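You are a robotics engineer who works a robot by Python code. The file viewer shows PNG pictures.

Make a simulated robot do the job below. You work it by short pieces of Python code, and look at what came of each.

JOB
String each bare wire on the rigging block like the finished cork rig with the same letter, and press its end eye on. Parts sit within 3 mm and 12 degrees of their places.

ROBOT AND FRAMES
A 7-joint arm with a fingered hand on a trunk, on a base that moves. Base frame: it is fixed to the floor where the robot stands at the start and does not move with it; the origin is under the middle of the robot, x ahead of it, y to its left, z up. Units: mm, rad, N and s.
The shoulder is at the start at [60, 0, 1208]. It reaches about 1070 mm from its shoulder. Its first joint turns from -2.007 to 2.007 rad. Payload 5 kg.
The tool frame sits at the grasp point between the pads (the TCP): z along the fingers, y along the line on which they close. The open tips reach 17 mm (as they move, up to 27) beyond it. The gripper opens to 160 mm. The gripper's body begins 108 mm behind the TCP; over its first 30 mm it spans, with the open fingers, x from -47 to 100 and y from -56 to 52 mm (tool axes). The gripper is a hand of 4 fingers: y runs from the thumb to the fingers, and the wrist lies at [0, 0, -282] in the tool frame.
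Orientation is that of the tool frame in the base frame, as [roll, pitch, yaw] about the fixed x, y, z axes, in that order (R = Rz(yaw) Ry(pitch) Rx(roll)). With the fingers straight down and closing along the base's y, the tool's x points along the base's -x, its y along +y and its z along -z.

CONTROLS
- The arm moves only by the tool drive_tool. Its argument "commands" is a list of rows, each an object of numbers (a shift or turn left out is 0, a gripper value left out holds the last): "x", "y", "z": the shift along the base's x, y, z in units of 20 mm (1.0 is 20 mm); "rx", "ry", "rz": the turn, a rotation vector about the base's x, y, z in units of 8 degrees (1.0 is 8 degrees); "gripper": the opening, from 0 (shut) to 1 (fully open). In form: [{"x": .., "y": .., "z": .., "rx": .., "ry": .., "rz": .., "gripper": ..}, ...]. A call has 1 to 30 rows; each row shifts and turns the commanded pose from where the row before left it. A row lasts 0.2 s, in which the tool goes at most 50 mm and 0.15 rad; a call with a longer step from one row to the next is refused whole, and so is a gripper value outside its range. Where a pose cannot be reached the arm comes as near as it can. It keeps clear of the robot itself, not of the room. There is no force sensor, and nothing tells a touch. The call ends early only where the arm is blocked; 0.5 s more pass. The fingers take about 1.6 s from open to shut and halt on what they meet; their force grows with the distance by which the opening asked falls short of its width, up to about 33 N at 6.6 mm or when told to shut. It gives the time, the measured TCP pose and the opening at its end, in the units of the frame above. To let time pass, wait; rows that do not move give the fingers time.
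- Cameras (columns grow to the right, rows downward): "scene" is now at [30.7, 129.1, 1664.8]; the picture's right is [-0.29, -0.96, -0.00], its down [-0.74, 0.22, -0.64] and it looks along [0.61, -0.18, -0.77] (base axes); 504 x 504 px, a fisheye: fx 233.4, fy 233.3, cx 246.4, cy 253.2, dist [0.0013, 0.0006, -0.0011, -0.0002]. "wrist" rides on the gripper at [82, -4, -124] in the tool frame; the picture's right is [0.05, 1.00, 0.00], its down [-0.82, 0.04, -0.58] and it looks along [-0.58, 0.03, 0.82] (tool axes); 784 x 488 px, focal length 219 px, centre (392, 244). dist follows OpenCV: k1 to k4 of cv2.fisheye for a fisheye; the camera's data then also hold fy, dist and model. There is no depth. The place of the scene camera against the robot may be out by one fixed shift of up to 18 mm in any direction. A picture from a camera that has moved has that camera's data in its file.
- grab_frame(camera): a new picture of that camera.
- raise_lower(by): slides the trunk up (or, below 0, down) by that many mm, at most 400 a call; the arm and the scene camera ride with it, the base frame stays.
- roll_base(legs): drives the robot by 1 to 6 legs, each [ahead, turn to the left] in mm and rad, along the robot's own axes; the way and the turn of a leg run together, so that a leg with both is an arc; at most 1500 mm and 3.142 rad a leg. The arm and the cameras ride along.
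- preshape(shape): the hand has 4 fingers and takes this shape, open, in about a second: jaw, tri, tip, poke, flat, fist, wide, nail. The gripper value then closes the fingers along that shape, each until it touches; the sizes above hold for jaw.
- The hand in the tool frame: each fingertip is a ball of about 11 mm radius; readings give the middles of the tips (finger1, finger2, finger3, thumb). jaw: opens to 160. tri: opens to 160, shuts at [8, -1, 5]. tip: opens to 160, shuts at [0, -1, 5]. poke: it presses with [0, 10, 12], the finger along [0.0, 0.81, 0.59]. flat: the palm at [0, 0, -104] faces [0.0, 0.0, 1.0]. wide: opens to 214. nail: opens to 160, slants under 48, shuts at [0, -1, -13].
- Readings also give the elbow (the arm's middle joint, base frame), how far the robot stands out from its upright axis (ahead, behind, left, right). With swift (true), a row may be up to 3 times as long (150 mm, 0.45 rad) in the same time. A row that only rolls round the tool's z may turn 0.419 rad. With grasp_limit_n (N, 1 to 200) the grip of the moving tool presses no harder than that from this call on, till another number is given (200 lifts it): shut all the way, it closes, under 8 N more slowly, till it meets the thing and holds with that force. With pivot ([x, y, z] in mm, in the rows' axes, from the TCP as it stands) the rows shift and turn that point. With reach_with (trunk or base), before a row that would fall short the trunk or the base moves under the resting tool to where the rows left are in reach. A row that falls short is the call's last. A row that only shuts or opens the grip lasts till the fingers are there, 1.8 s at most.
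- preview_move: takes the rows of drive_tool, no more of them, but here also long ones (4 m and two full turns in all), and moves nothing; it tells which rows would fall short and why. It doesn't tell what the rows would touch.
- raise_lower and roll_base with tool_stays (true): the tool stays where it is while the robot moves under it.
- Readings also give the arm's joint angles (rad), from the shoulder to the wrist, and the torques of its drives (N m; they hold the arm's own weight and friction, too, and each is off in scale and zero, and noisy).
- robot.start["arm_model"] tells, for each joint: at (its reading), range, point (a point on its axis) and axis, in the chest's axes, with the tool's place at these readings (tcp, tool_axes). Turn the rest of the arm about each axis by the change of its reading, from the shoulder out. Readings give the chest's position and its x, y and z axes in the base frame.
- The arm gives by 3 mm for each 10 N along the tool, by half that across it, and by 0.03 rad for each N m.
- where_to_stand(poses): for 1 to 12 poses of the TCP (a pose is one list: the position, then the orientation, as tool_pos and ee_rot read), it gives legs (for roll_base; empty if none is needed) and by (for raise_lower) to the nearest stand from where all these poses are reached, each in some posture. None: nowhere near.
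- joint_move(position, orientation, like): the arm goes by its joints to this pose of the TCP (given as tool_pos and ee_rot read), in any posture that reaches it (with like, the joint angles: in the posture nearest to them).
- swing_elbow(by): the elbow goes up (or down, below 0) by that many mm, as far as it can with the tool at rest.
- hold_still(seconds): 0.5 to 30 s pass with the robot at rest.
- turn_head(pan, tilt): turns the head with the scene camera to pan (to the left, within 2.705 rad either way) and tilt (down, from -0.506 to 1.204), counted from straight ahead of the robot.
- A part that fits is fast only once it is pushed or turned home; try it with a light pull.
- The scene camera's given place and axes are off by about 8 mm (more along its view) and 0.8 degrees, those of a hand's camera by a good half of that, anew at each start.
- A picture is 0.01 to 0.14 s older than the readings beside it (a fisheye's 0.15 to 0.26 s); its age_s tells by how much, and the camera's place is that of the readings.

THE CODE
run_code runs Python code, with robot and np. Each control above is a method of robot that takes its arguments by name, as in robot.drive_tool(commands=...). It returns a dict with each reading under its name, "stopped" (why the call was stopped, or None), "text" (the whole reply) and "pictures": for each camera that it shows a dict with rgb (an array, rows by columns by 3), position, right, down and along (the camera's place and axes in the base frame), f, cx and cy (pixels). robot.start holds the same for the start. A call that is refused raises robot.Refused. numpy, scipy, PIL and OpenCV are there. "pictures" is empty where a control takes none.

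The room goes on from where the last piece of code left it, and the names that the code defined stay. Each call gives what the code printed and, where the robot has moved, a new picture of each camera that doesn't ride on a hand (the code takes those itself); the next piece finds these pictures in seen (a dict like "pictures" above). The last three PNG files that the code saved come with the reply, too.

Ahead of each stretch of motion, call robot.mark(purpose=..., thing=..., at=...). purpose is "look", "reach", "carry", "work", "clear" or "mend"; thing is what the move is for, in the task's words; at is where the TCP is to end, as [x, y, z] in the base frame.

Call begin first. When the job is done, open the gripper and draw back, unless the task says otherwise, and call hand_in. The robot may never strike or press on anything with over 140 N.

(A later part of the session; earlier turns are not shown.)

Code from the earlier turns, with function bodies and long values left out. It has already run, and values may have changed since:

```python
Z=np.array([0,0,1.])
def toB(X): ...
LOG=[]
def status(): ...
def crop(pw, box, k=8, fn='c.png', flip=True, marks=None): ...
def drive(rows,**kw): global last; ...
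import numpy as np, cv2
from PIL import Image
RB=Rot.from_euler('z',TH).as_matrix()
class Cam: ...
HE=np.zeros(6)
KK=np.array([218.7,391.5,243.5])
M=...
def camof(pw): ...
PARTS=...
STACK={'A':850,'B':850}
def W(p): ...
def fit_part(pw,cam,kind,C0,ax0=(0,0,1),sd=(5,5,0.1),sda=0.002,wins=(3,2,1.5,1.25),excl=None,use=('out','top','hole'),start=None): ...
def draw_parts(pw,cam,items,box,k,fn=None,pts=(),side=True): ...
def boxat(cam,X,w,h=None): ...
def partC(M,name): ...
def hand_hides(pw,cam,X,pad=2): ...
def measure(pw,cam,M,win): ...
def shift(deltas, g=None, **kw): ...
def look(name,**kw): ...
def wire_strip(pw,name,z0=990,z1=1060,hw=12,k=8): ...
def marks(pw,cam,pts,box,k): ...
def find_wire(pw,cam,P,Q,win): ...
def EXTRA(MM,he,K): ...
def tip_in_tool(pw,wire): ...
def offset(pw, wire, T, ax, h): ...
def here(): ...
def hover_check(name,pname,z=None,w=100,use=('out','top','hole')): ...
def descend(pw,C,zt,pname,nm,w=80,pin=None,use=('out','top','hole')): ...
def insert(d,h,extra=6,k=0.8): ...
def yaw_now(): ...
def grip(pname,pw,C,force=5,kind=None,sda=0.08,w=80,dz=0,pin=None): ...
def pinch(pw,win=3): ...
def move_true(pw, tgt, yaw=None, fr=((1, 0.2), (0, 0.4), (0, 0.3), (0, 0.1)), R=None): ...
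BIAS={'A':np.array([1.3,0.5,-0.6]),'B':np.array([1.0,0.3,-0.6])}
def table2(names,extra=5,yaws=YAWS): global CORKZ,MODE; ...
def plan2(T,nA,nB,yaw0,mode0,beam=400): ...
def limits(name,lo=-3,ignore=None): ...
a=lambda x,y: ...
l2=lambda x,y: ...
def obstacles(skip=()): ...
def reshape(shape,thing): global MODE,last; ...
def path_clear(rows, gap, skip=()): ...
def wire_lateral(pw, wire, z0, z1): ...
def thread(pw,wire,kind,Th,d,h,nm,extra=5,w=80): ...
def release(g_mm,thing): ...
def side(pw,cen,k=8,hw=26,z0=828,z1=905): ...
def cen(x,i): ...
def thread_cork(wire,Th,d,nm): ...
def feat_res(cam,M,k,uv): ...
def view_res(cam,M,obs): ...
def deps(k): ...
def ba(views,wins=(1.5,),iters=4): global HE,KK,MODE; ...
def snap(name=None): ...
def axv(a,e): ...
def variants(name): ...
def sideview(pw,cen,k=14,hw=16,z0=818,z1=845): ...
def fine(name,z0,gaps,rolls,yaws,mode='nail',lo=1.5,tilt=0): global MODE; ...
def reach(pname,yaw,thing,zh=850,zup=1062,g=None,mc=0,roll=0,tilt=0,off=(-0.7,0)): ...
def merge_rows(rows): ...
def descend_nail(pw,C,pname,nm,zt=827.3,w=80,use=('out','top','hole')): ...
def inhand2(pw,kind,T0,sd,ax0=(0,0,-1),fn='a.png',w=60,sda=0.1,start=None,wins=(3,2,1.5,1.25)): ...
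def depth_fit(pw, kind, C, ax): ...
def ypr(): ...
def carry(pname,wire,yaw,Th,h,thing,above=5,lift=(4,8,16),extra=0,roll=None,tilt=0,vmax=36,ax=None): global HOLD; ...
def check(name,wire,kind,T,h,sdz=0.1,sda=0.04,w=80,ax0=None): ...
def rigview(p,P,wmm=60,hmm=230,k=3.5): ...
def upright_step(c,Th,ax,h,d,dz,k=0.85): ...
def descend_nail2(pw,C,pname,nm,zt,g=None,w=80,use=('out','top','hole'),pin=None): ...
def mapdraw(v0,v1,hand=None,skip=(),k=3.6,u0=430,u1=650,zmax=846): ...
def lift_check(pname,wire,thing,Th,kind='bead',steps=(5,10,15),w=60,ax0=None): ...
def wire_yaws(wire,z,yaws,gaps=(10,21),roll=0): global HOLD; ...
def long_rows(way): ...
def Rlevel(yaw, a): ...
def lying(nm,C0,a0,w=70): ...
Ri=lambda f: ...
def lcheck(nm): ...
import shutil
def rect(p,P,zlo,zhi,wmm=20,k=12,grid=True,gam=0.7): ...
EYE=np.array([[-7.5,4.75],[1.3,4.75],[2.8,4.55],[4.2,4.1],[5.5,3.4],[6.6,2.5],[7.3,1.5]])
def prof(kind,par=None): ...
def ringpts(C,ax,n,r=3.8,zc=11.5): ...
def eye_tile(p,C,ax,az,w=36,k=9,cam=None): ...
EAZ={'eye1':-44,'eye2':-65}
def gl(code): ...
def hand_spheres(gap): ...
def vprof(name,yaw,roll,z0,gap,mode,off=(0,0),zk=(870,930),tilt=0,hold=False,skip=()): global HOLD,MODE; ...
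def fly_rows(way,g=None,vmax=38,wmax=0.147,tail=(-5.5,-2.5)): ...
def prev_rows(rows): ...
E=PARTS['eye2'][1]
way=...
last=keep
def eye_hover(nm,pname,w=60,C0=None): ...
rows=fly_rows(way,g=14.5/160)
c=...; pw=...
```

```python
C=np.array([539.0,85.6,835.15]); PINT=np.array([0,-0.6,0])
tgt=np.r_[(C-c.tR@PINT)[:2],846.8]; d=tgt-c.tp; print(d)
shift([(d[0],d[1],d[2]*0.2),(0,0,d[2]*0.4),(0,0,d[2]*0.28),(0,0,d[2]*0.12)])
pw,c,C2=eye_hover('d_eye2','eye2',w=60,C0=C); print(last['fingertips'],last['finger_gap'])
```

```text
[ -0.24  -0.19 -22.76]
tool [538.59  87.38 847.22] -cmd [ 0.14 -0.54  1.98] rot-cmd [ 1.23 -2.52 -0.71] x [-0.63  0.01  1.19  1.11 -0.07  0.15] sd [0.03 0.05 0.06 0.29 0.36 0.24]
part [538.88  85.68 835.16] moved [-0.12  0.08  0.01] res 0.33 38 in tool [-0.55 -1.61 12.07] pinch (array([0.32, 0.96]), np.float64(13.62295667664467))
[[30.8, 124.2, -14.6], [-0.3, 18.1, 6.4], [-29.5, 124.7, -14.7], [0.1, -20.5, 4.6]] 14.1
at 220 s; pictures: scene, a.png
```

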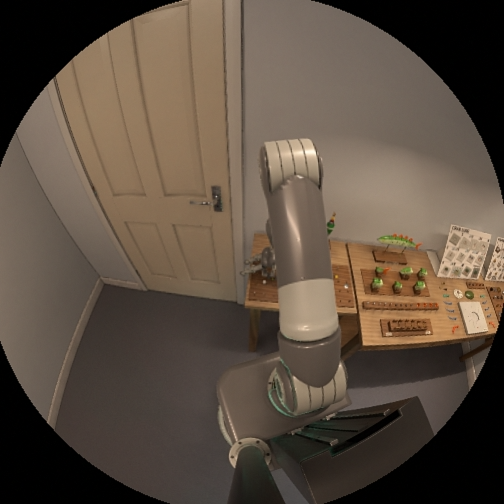

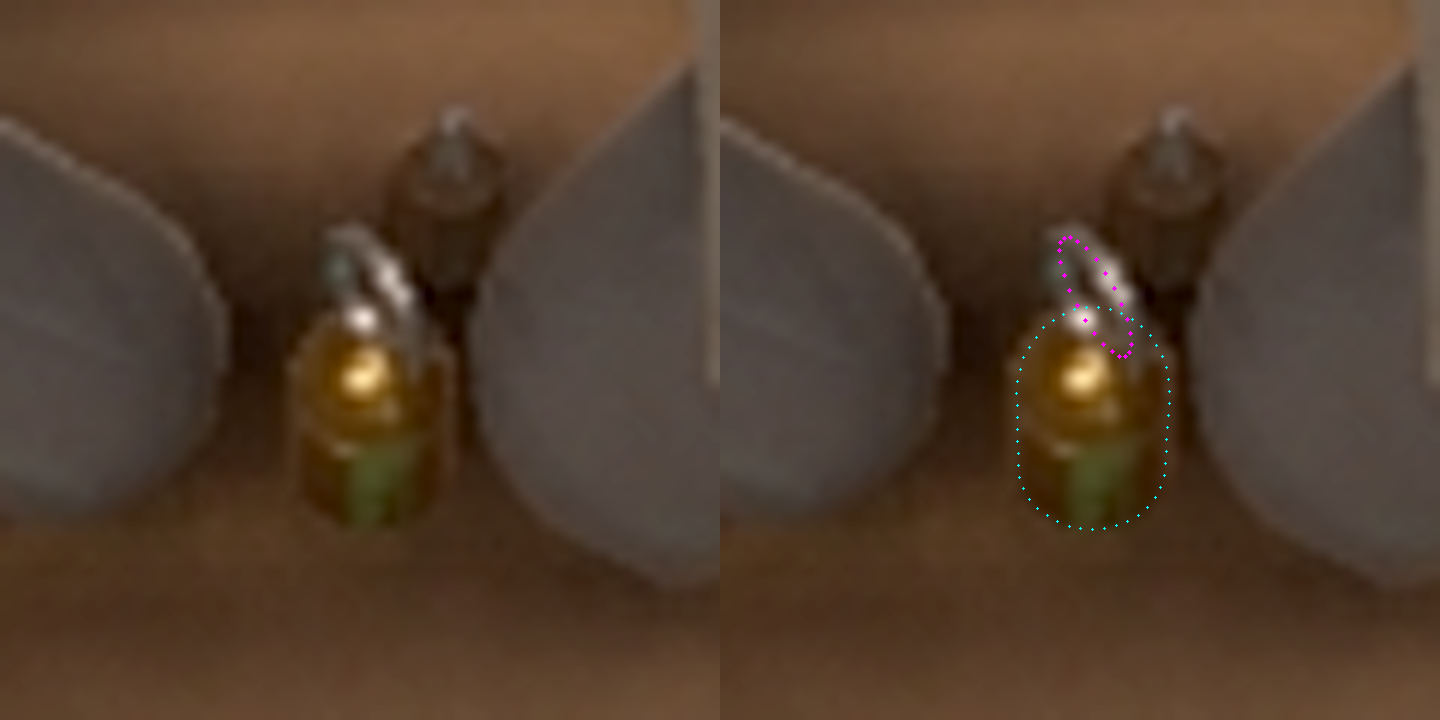

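```python
e=c.tR.T@(C2-c.tp)-np.array([0,-0.3,0]); e[2]=0; dd=c.tR@e
shift([(dd[0]*0.9,dd[1]*0.9,0.2),(0,0,0)])
pw,c,C2=eye_hover('d_eye2b','eye2',w=60,C0=C)
```

```text
tool [538.66  86.04 847.27] -cmd [-0.07 -0.63  1.83] rot-cmd [ 1.24 -2.73 -1.53] x [-0.86 -0.54  0.6   0.21 -0.63  0.48] sd [0.03 0.06 0.06 0.3  0.37 0.24]
part [539.2   86.13 835.16] moved [0.2  0.53 0.01] res 0.27 32 in tool [-0.48  0.2  12.12] pinch (array([ 0.  , -0.08]), np.float64(13.950000000000003))
at 220 s; pictures: scene, a.png
```

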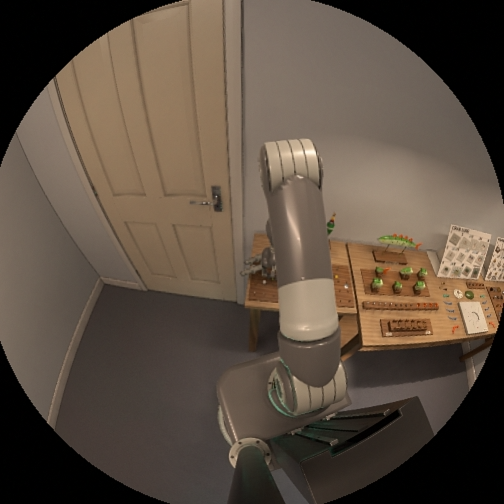

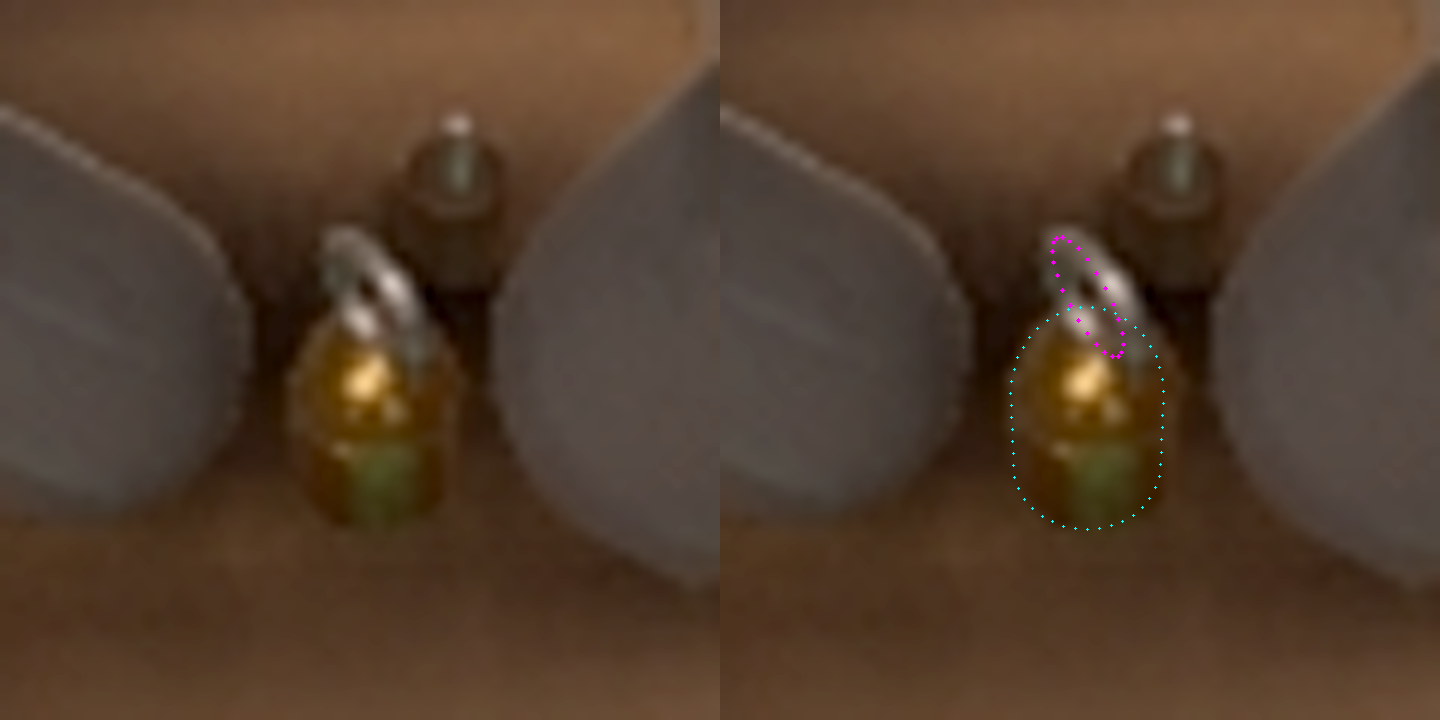

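```python
EYE[:,1]*=4.88/4.62
drive([{'gripper':0.0}],grasp_limit_n=5); print(last['finger_gap'],last['fingertips'])
def eye_inhand(nm,T0,nring,sd=(1.5,1.5,0.1),sda=0.03,w=50,ax0=None,fn='a.png',**kw):
    pw,c=look(nm,**kw); ct=Cam(np.zeros(3),np.eye(3),HE,KK)
    if ax0 is None: ax0=tuple(c.tR.T@Z)
    T,ax,e,n=fit_part(pw,ct,'eye',np.array(T0),ax0,sd=sd,sda=sda,wins=(2,1.5,1.25),excl=lambda p,N:hand_hides(pw,ct,ct.ray(p),0.3),use=('out',))
    print('in hand',T,'axis',ax,'res',round(e,2),n,'gap',pw['gap'])
    Image.fromarray(eye_tile(pw,T,ax,nring,w,720//w,cam=ct)).save(fn); return pw,c,T,ax
az=np.radians(EAZ['eye2']); nring=c.tR.T@np.array([np.cos(az),np.sin(az),0]); T0=c.tR.T@(C-c.tp); print(T0)
pw,c,Th,ax=eye_inhand('c_eye2',T0,nring,gone={'eye2'}); print(c.tR.T@(C-c.tp))
```

```text
6.1 [[30.2, 115.6, -7.9], [-0.8, 11.6, 6.0], [-30.5, 116.4, -7.5], [0.1, -16.2, 3.5]]
[-0.38 -0.36 12.12]
tool [538.68  86.   847.1 ] -cmd [-0.05 -0.67  1.65] rot-cmd [ 1.03 -2.93 -1.57] x [-0.88 -0.56  0.52  0.25 -0.78  0.54] sd [0.03 0.06 0.06 0.29 0.35 0.24]
in hand [-0.83 -1.15 12.12] axis [-0.02  0.   -1.  ] res 0.26 22 gap 6.1
[-0.35 -0.33 11.95]
at 221 s; pictures: scene, a.png
```

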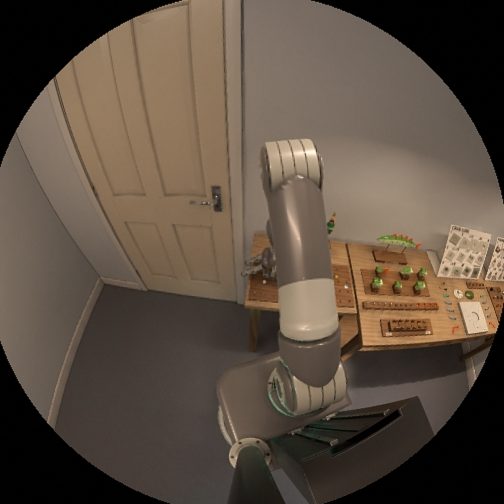

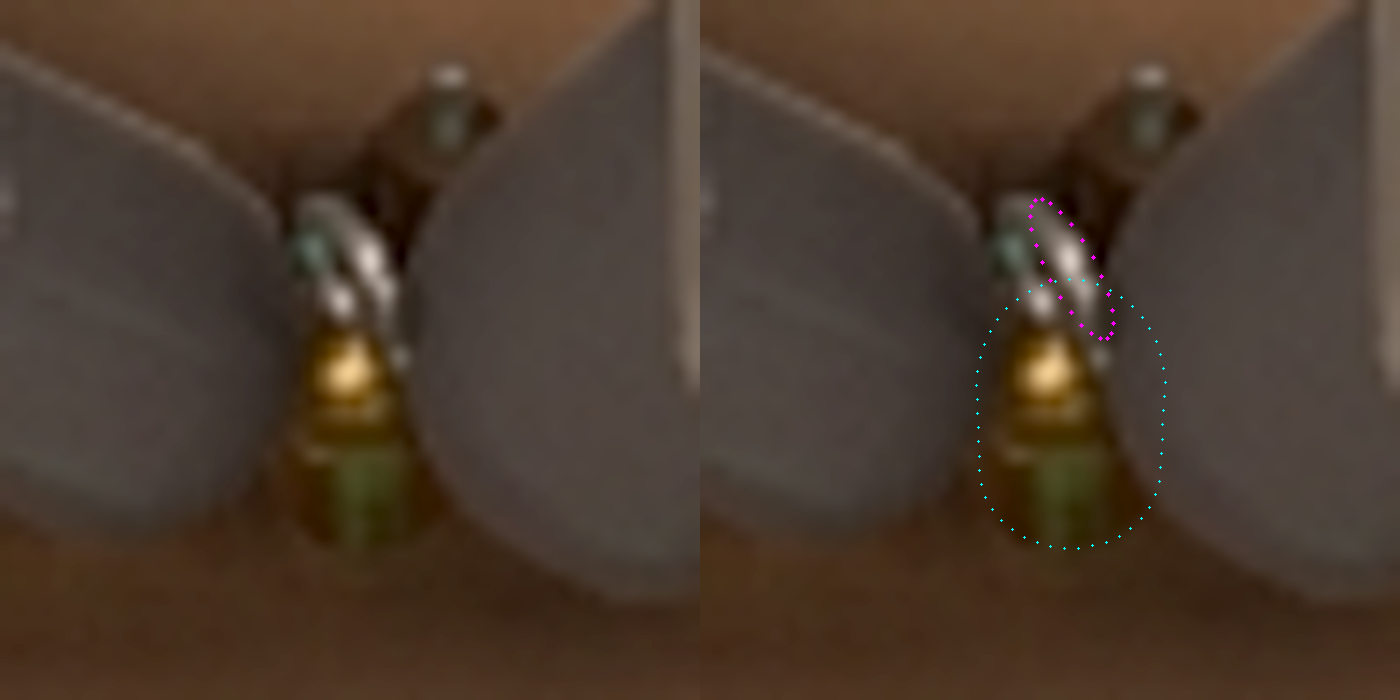

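```python
robot.mark(purpose='carry',thing='end eye for wire A',at=list(map(float,W(M['tA']+[0,0,10]))))
shift([(0,0,5),(0,1,10),(2,4,15),(3,6,18)]); print(last['finger_gap'],last['fingertips'])
pw,c,Th2,ax=eye_inhand('l_eye2',np.array([-0.5,-0.6,12.0]),nring,sd=(1.5,1.5,0.3),sda=0.06,w=45,gone={'eye2'})
```

```text
4.0 [[30.3, 101.9, 1.1], [-0.8, 11.6, 6.0], [-29.7, 100.6, 2.2], [0.1, -16.2, 3.5]]
tool [542.95  96.62 894.92] -cmd [-0.78 -1.05  1.47] rot-cmd [ 2.32 -2.87 -1.14] x [-0.85 -0.73  0.6  -0.19 -0.53 -0.08] sd [0.06 0.08 0.11 0.46 0.5  0.23]
in hand [-0.46 -0.99 12.  ] axis [-0.03 -0.02 -1.  ] res 0.17 18 gap 4.0
at 223 s; pictures: scene, a.png
```

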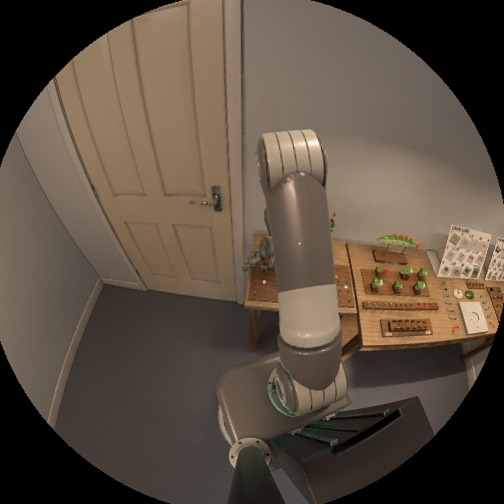

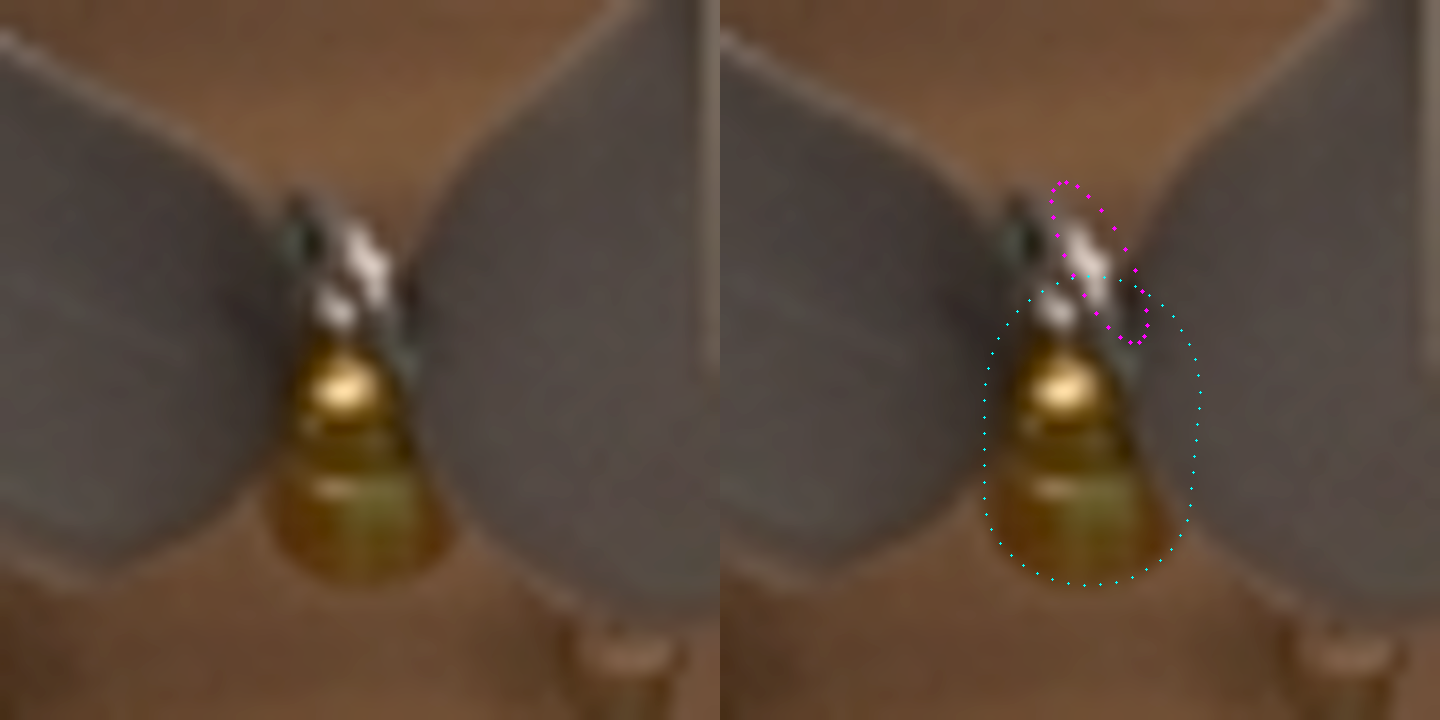

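```python
def byname(n): return [p for p in LOG if p.get('name')==n][-1]
def pair(ns,box=(372,228,408,276),k=14,gam=0.7):
    ims=[]
    for n in ns:
        im=crop(byname(n),box,k=k,fn=None); im=(255*(im/255.)**gam).astype('uint8')
        for y in range(0,im.shape[0],4*k): im[y,:10]=(0,255,255); im[y,-10:]=(0,255,255)
        ims.append(im)
    Image.fromarray(np.hstack(ims)).save('a.png')
ct_=Cam(np.zeros(3),np.eye(3),HE,KK); print(boxat(ct_,np.array([0,0,9.]),36))
b_=boxat(ct_,np.array([0,0,9.]),36)
pair(['d_eye2b','c_eye2','l_eye2'],box=(b_[0],b_[1]-4,b_[2],b_[3]+6),k=13)
```

```text
(372, 240, 408, 276)
at 223 s; pictures: a.png
```

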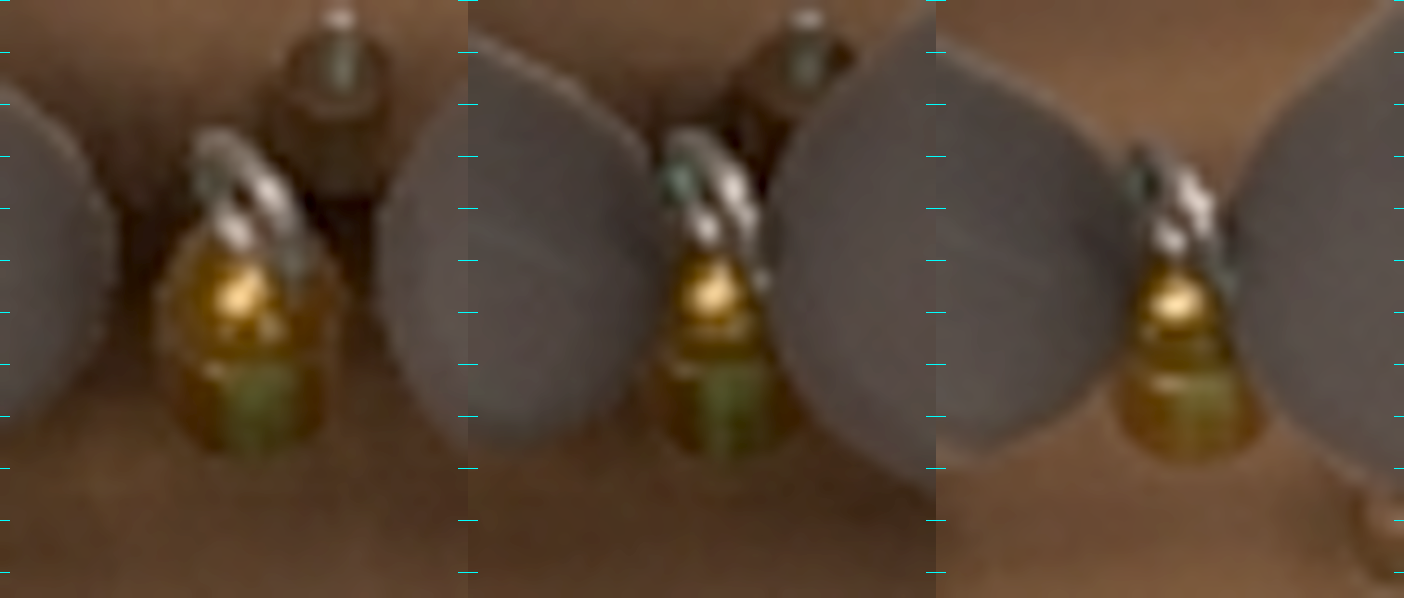

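```python
Th=np.array([-0.5,-0.55,12.7]); axe=np.array([0.01,0.04,-1]); axe/=np.linalg.norm(axe)
BIAS['A']=np.array([1.2,-0.6,0.5])
ok=carry('eye2','A',235,Th-axe*0,15,'end eye for wire A',lift=(22,),roll=-2,above=6,vmax=34)
def eye_check(nm,wire,T0,ax0,w=60):
    pw,c,T,ax=eye_inhand(nm,T0,nring,sd=(1,1,0.05),sda=0.005,w=45,ax0=tuple(ax0),fn='b.png')
    d=offset(pw,wire,T,ax,15); print('offset',d,'in tool',c.tR.T@d,'axis',c.tR@ax,'lateral',wire_lateral(pw,wire,1010,1021))
    P=c.tp+c.tR@T; b=c.tp+c.tR@(T-ax*7.5)
    draw_parts(pw,c,[('eye',P,c.tR@ax),('bead',np.r_[M['t'+wire][:2],STACK[wire]-6],Z)],boxat(c,b,w),720//w,'a.png',pts=[(M['t'+wire]-[0,0,z],(255,0,255)) for z in (0,5,10,15,20)]+[(b,(0,255,0))])
    print('eye bottom z',round(b[2],2),'cmd error',c.tp-RB.T@pw['cmd'][0])
    return pw,c,T,ax,d
if ok: pw,c,T2,ax,d=eye_check('w_eye2','A',Th,axe)
```

```text
20 (np.float64(10.805802092869044), 'thumb', 'wireA', array([541.,  91., 964.])) every row is in reach
tcpB [ 503.9     4.61 1053.36] rot [3.106, -0.001, 0.554] gap 4.0 q [-0.347, 0.358, -0.904, 2.093, 0.11, 0.958, -0.005] t 228.5
tool [ 504.41    4.97 1053.95] -cmd [0.52 0.35 0.6 ] rot-cmd [-2.08 -1.19 -4.42] x [-0.36  0.46 -0.44 -3.52 -0.24  0.45] sd [0.34 0.3  0.17 0.97 1.25 0.47]
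in hand [-0.64 -0.7  12.7 ] axis [ 0.01  0.04 -1.  ] res 0.32 18 gap 4.0
offset [ 0.95 -0.83 -6.09] in tool [-0.13  1.03  6.14] axis [0.01 0.01 1.  ] lateral (0.4127400523521544, 0.9694960687595553, 0.082101065935863, array([-0.88,  0.48,  0.  ]))
eye bottom z 1033.74 cmd error [0.52 0.35 0.6 ]
at 228 s; pictures: scene, b.png, a.png
```

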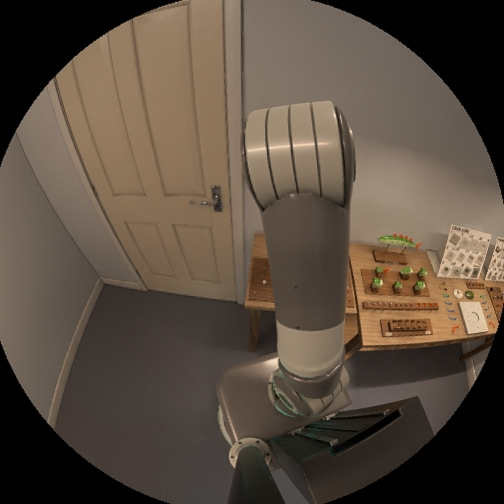

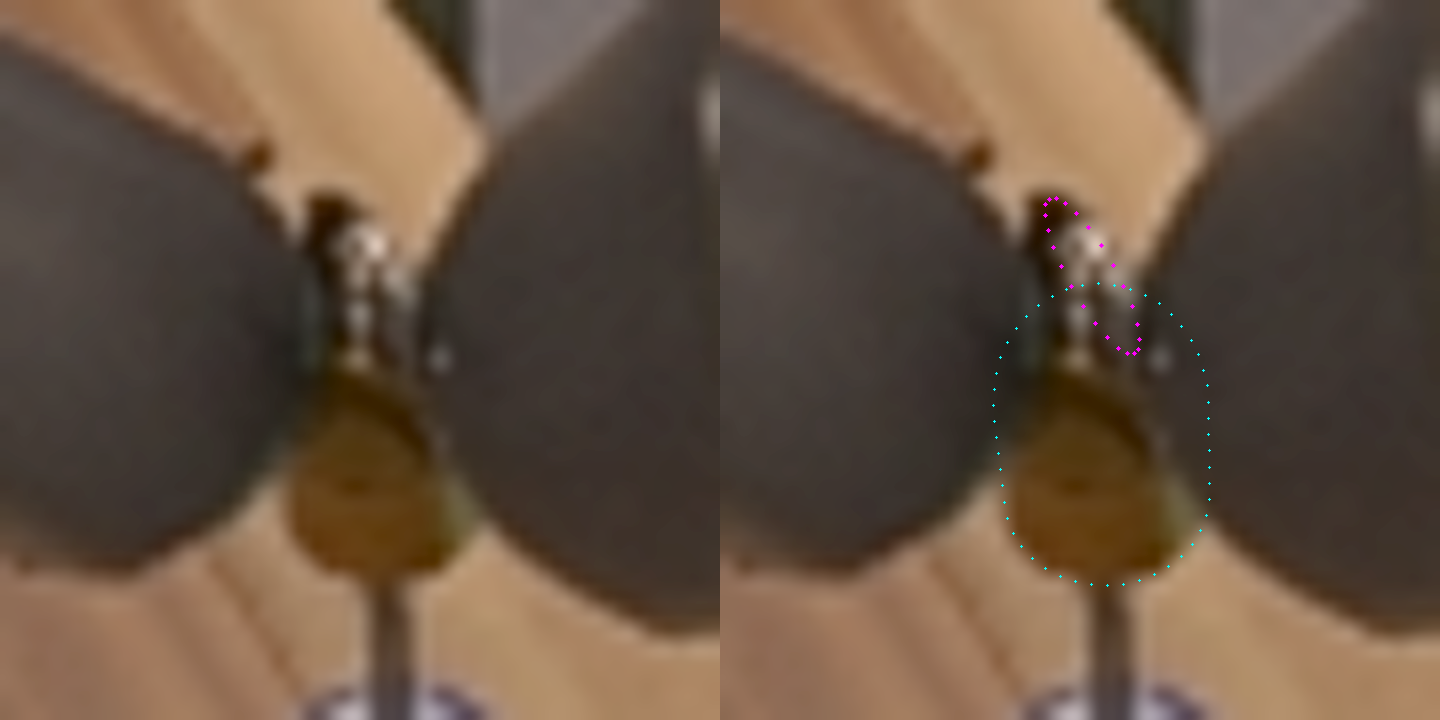

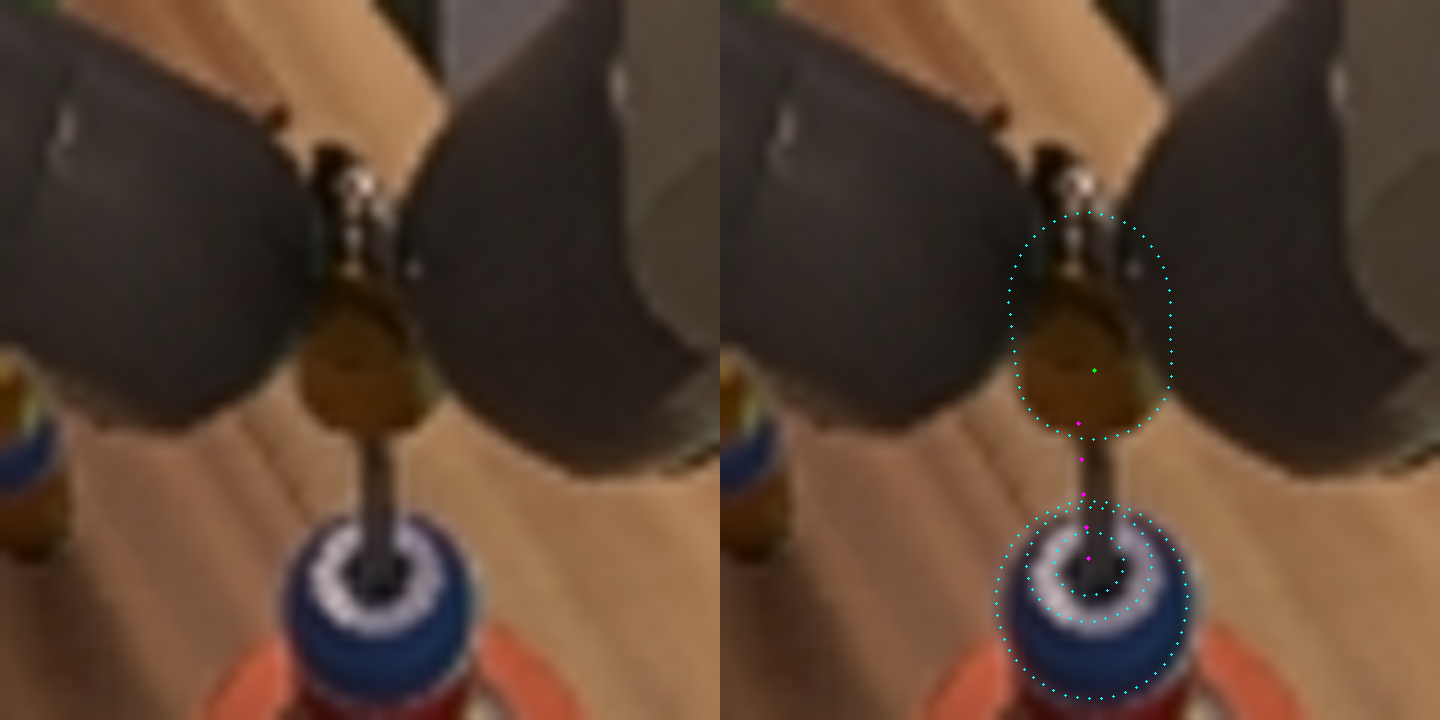

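```python
def local_fix(pw,wire):
    c=camof(pw); t=M['t'+wire]; ex=lambda p,N:hand_hides(pw,c,c.ray(p),0.5); out={}
    C,ax,e,n=fit_part(pw,c,'bead',np.r_[t[:2],STACK[wire]-6],excl=ex,sd=(2,2,0.02),wins=(2,1.5,1.25)); out['bead']=(C-t)[:2]; print('top bead',out['bead'],round(e,2),n)
    for w_ in 'AB':
        tt=M['t'+w_]; C,ax,e,n=fit_part(pw,c,'cork',np.r_[tt[:2],935],excl=ex,sd=(2,2,0.02),wins=(2,1.5,1.25),use=('out','top')); out['cork'+w_]=(C-tt)[:2]; print('cork',w_,out['cork'+w_],round(e,2),n)
    return out
local_fix(pw,'A')
print(pw['obs'].keys())
for n in ('r_redR2','t_redR2c','r_yelL2'):
    p_=byname(n); k_=STACK['A']; STACK['A']={'r_redR2':993.8,'t_redR2c':981.8,'r_yelL2':981.8}[n]; print(n); local_fix(p_,'A'); STACK['A']=k_
Image.fromarray(pw['rgb'][::-1,::-1]).resize((1568,976),Image.LANCZOS).save('a.png')
```

```text
top bead [0.03 1.05] 0.25 72
cork A [-0.12  0.95] 0.41 142
cork B [-0.66  0.1 ] 0.14 14
dict_keys([('top', 'trL', 0), ('top', 'trL', 2), ('top', 'trL', 3), ('top', 'trR', 0), ('top', 'trR', 1), ('top', 'trR', 2), ('bot', 'trR', 2), ('top', 'trR', 3), ('top', 'table', 0), ('top', 'table', 3)])
r_redR2
top bead [ 0.05 -0.06] 0.15 82
cork A [0.46 0.36] 0.31 165
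cork B [-0.03  0.93] 0.14 21
t_redR2c
top bead [ 0.23 -0.07] 0.22 71
cork A [0.45 0.3 ] 0.19 152
numpy/_core/fromnumeric.py:3860: RuntimeWarning: Mean of empty slice.
  return _methods._mean(a, axis=axis, dtype=dtype,
numpy/_core/_methods.py:144: RuntimeWarning: invalid value encountered in scalar divide
  ret = ret.dtype.type(ret / rcount)
cork B [0. 0.] nan 0
r_yelL2
top bead [0.08 0.38] 0.28 80
cork A [0.25 0.66] 0.32 181
cork B [-0.07 -0.18] 0.21 151
at 228 s; pictures: a.png
```

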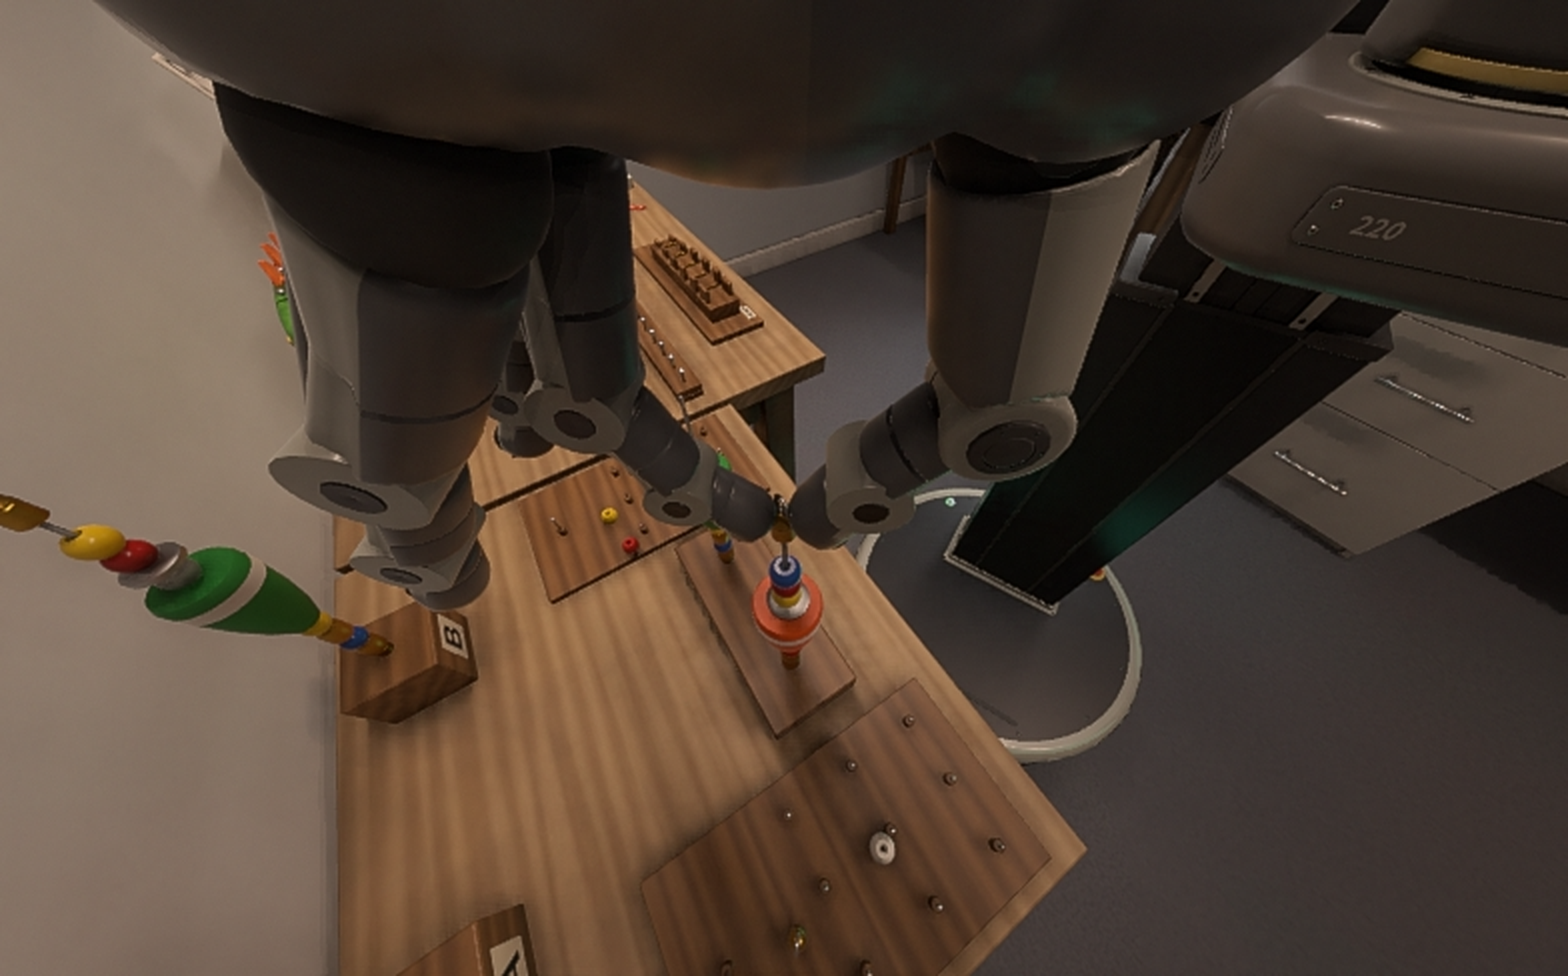

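```python
shift([(0.4,0,-4),(0,0,-3),(0,0,-3)])
pw,c,T2,ax,d=eye_check('w_eye2b','A',Th,axe); local_fix(pw,'A'); print(last['joint torques'] if 'joint torques' in last else list(last.keys()))
```

```text
tool [ 505.09    5.48 1045.17] -cmd [0.79 0.86 1.81] rot-cmd [-0.03 -2.47 -4.77] x [ 0.25  0.99 -0.03 -2.35  2.12 -0.13] sd [0.12 0.27 0.15 0.93 0.64 0.47]
in hand [-1.11  0.02 12.7 ] axis [ 0.01  0.04 -1.  ] res 0.15 16 gap 4.3
offset [-0.01 -0.55  2.66] in tool [-0.46  0.4  -2.65] axis [0.01 0.01 1.  ] lateral (1.2502888045151979, 0.5778298942071002, 0.09564755099093582, array([-0.88,  0.48,  0.  ]))
eye bottom z 1024.98 cmd error [0.79 0.86 1.81]
top bead [0.44 0.66] 0.28 72
cork A [0.31 0.61] 0.36 148
cork B [-0.05  0.43] 0.12 25
[-1.62, -15.65, -3.6, -8.94, 0.06, 0.03, 0.04]
at 229 s; pictures: scene, b.png, a.png
```

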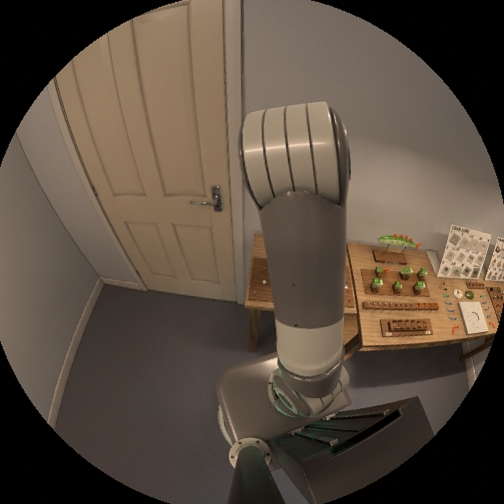

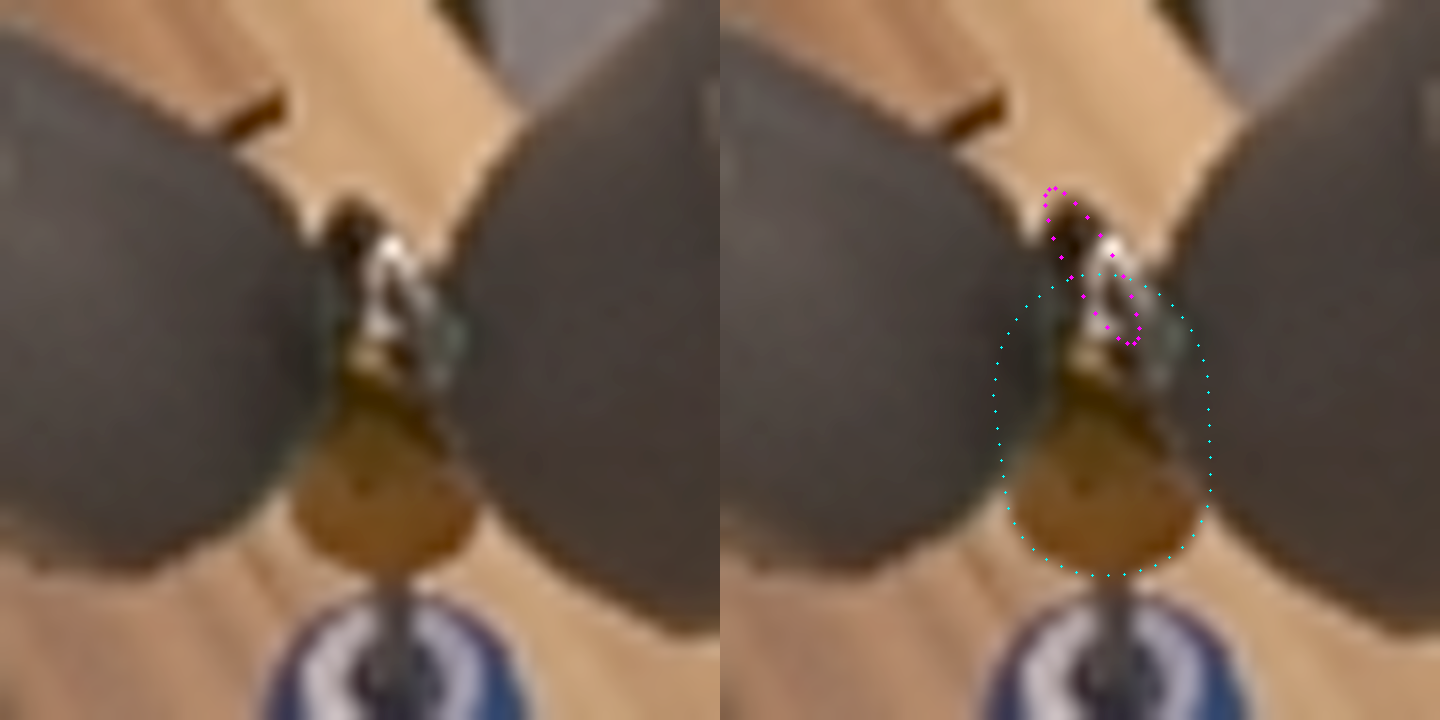

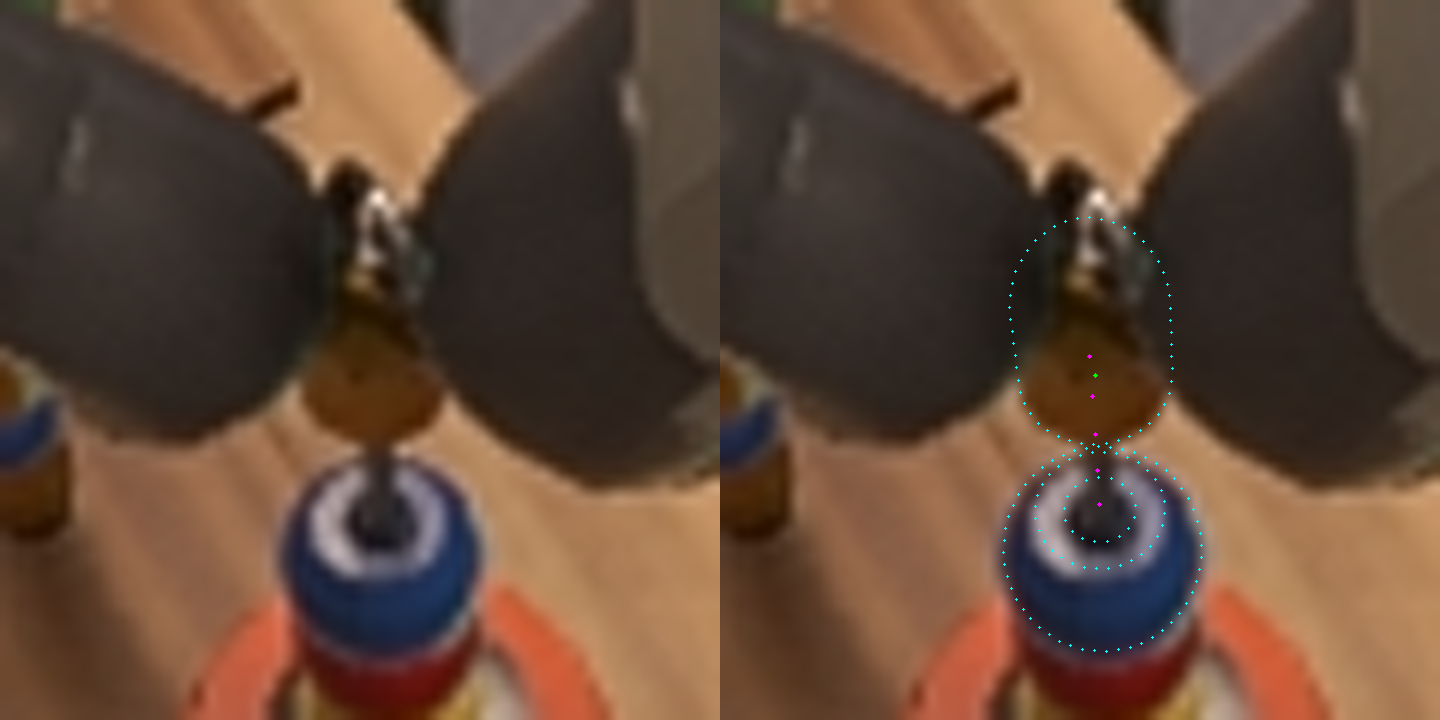

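```python
robot.mark(purpose='work',thing='end eye for wire A',at=list(map(float,W(M['tA']+[0,0,10]))))
tq0=np.array(last['joint torques'])
shift([(0,0,-1),(0,0,-1.5),(0,0,-1.5)],g=0.0,grasp_limit_n=15)
pw,c,T2,ax,d=eye_check('w_eye2c','A',Th,axe); print(np.array(last['joint torques'])-tq0,last['fingertips'],toB(last['tool_pos'])-here())
shutil.copy('a.png','b.png'); pair(['w_eye2','w_eye2b','w_eye2c'],box=(372,236,408,286),k=13)
```

```text
tool [ 505.06    6.09 1042.83] -cmd [0.76 1.48 3.47] rot-cmd [-2.18 -0.47 -4.63] x [ 0.03  1.18 -0.65 -3.54 -0.67 -0.07] sd [0.33 0.28 0.17 0.94 1.24 0.46]
in hand [-1.83 -0.32 12.7 ] axis [ 0.01  0.04 -1.  ] res 0.41 16 gap 4.2
offset [ 0.65 -0.78  5.02] in tool [-0.27  1.17 -4.98] axis [0.01 0.01 1.  ] lateral (-2.7369838527797974, 0.034641973672138615, 0.033466507815545776, array([-0.88,  0.48,  0.  ]))
eye bottom z 1022.63 cmd error [0.76 1.48 3.47]
[ 0.23  1.67  0.1   1.58 -0.04 -0.13 -0.03] [[30.9, 95.8, 3.9], [-0.8, 11.6, 6.0], [-29.8, 96.2, 3.6], [-0.1, -12.6, 3.8]] [ 0.4  -0.2   4.14]
at 230 s; pictures: scene, b.png, a.png
```

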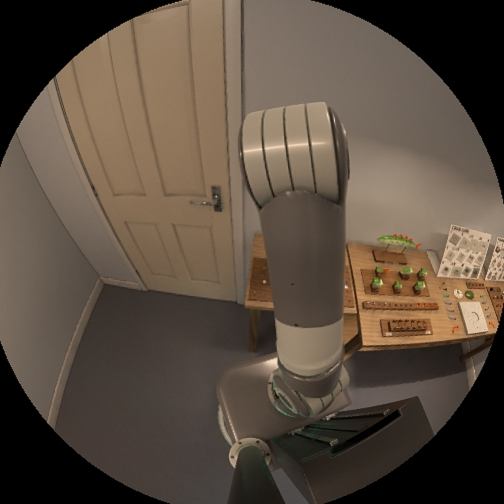

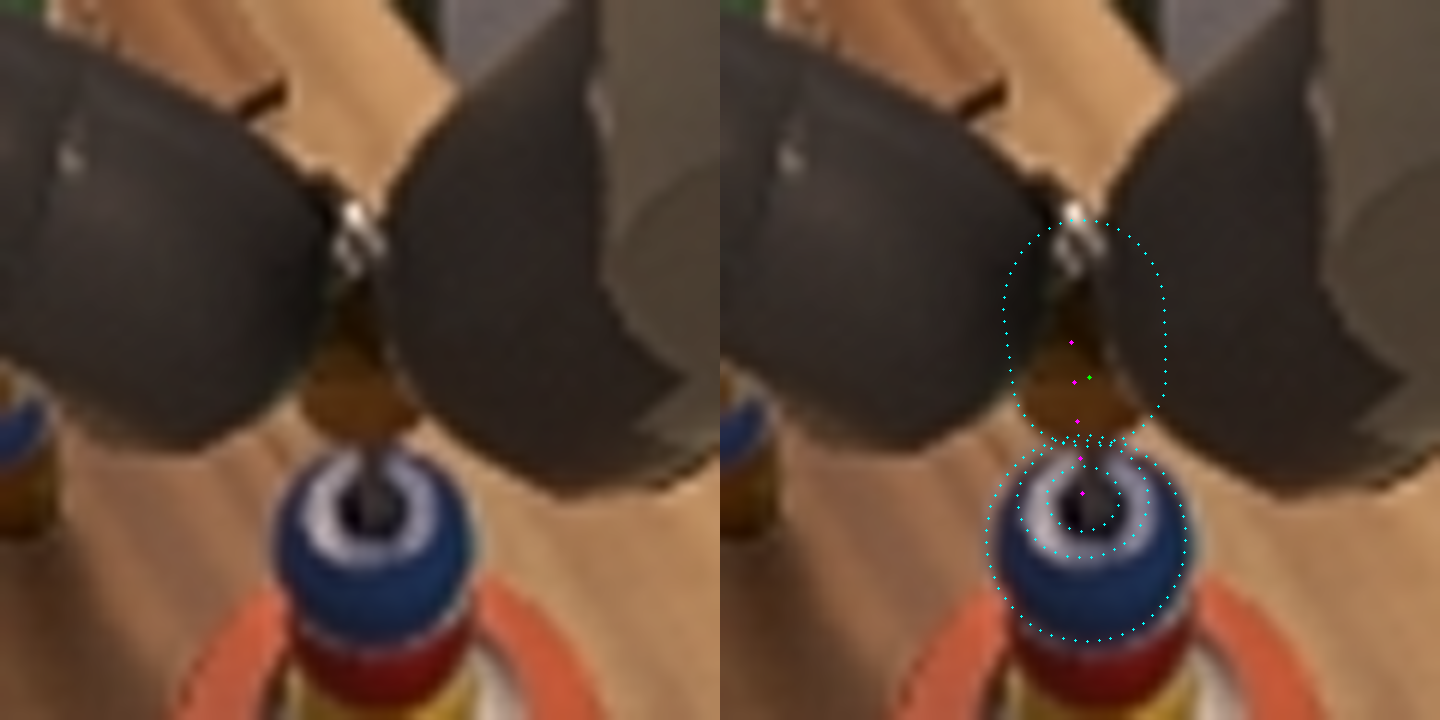

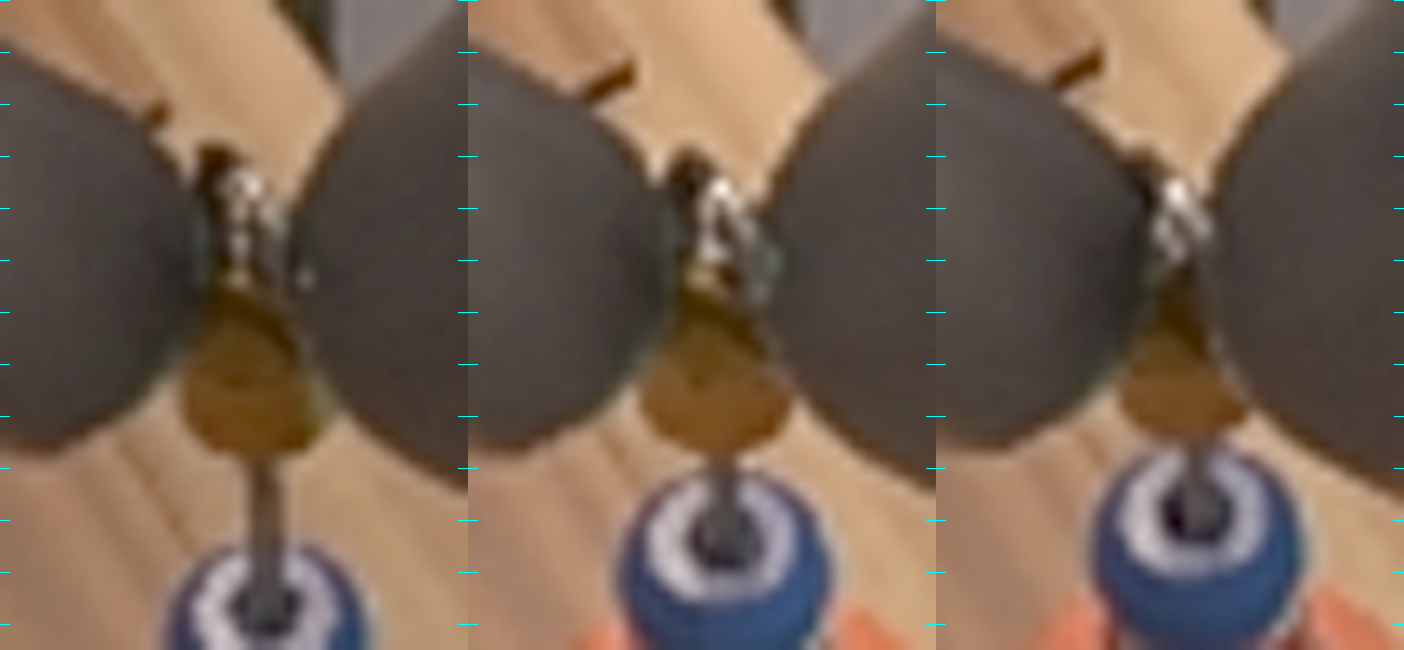

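```python
ct_=Cam(np.zeros(3),np.eye(3),HE,KK)
def eye_depth(n,wire,T0,verbose=False):
    p=byname(n); c=camof(p); t=M['t'+wire]; ex=lambda q,N:hand_hides(p,c,c.ray(q),0.5)
    Cb,_,e1,_=fit_part(p,c,'bead',np.r_[t[:2],STACK[wire]-6],excl=ex,sd=(2,2,0.02),wins=(2,1.5,1.25))
    Cc,_,e2,_=fit_part(p,c,'cork',np.r_[t[:2],935],excl=ex,sd=(2,2,0.02),wins=(2,1.5,1.25),use=('out','top'))
    T,ax,e,k=fit_part(p,ct_,'eye',np.array(T0),tuple(axe),sd=(1,1,0.05),sda=0.005,wins=(2,1.5,1.25),excl=lambda q,N:hand_hides(p,ct_,ct_.ray(q),0.3),use=('out',))
    b=c.tp+c.tR@(T-ax*7.5); r=b-c.o; r/=np.linalg.norm(r)
    s=(Cb[:2]-c.o[:2])@r[:2]/(r[:2]@r[:2]); q=c.o+s*r
    print(n,'tcp z',c.tp[2].round(2),'cmd z',(RB.T@p['cmd'][0])[2].round(2),'bead',(Cb-t)[:2],'cork',(Cc-t)[:2],'| wire at pinch, in tool',c.tR.T@(np.r_[Cb[:2],c.tp[2]-6]-c.tp),'| bottom if on wire z',q[2].round(2),'side',(q-Cb)[:2].round(2),'in tool',c.tR.T@(q-c.tp),'proprio',toB(p['tcp'])-RB.T@p['cmd'][0])
for n in ('w_eye2','w_eye2b','w_eye2c'): eye_depth(n,'A',Th+[-0.5,0,0])
```

```text
w_eye2 tcp z 1053.95 cmd z 1053.36 bead [0.03 1.05] cork [-0.12  0.95] | wire at pinch, in tool [-0.    0.2   6.01] | bottom if on wire z 1034.91 side [-0.69  0.39] in tool [-0.06 -1.07 19.02] proprio [ 0.94 -0.03  1.44]
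w_eye2b tcp z 1045.17 cmd z 1043.36 bead [0.44 0.66] cork [0.31 0.61] | wire at pinch, in tool [-0.89  0.5   6.02] | bottom if on wire z 1025.53 side [-0.28  0.16] in tool [-0.88 -0.3  19.64] proprio [1.01 0.39 2.94]
w_eye2c tcp z 1042.83 cmd z 1039.36 bead [-0.11  0.88] cork [-0.07  0.87] | wire at pinch, in tool [-1.52  0.29  6.02] | bottom if on wire z 1023.06 side [-0.35  0.19] in tool [-1.55 -0.62 19.76] proprio [ 0.4  -0.2   4.14]
at 230 s; pictures: none, as the robot has not moved
```

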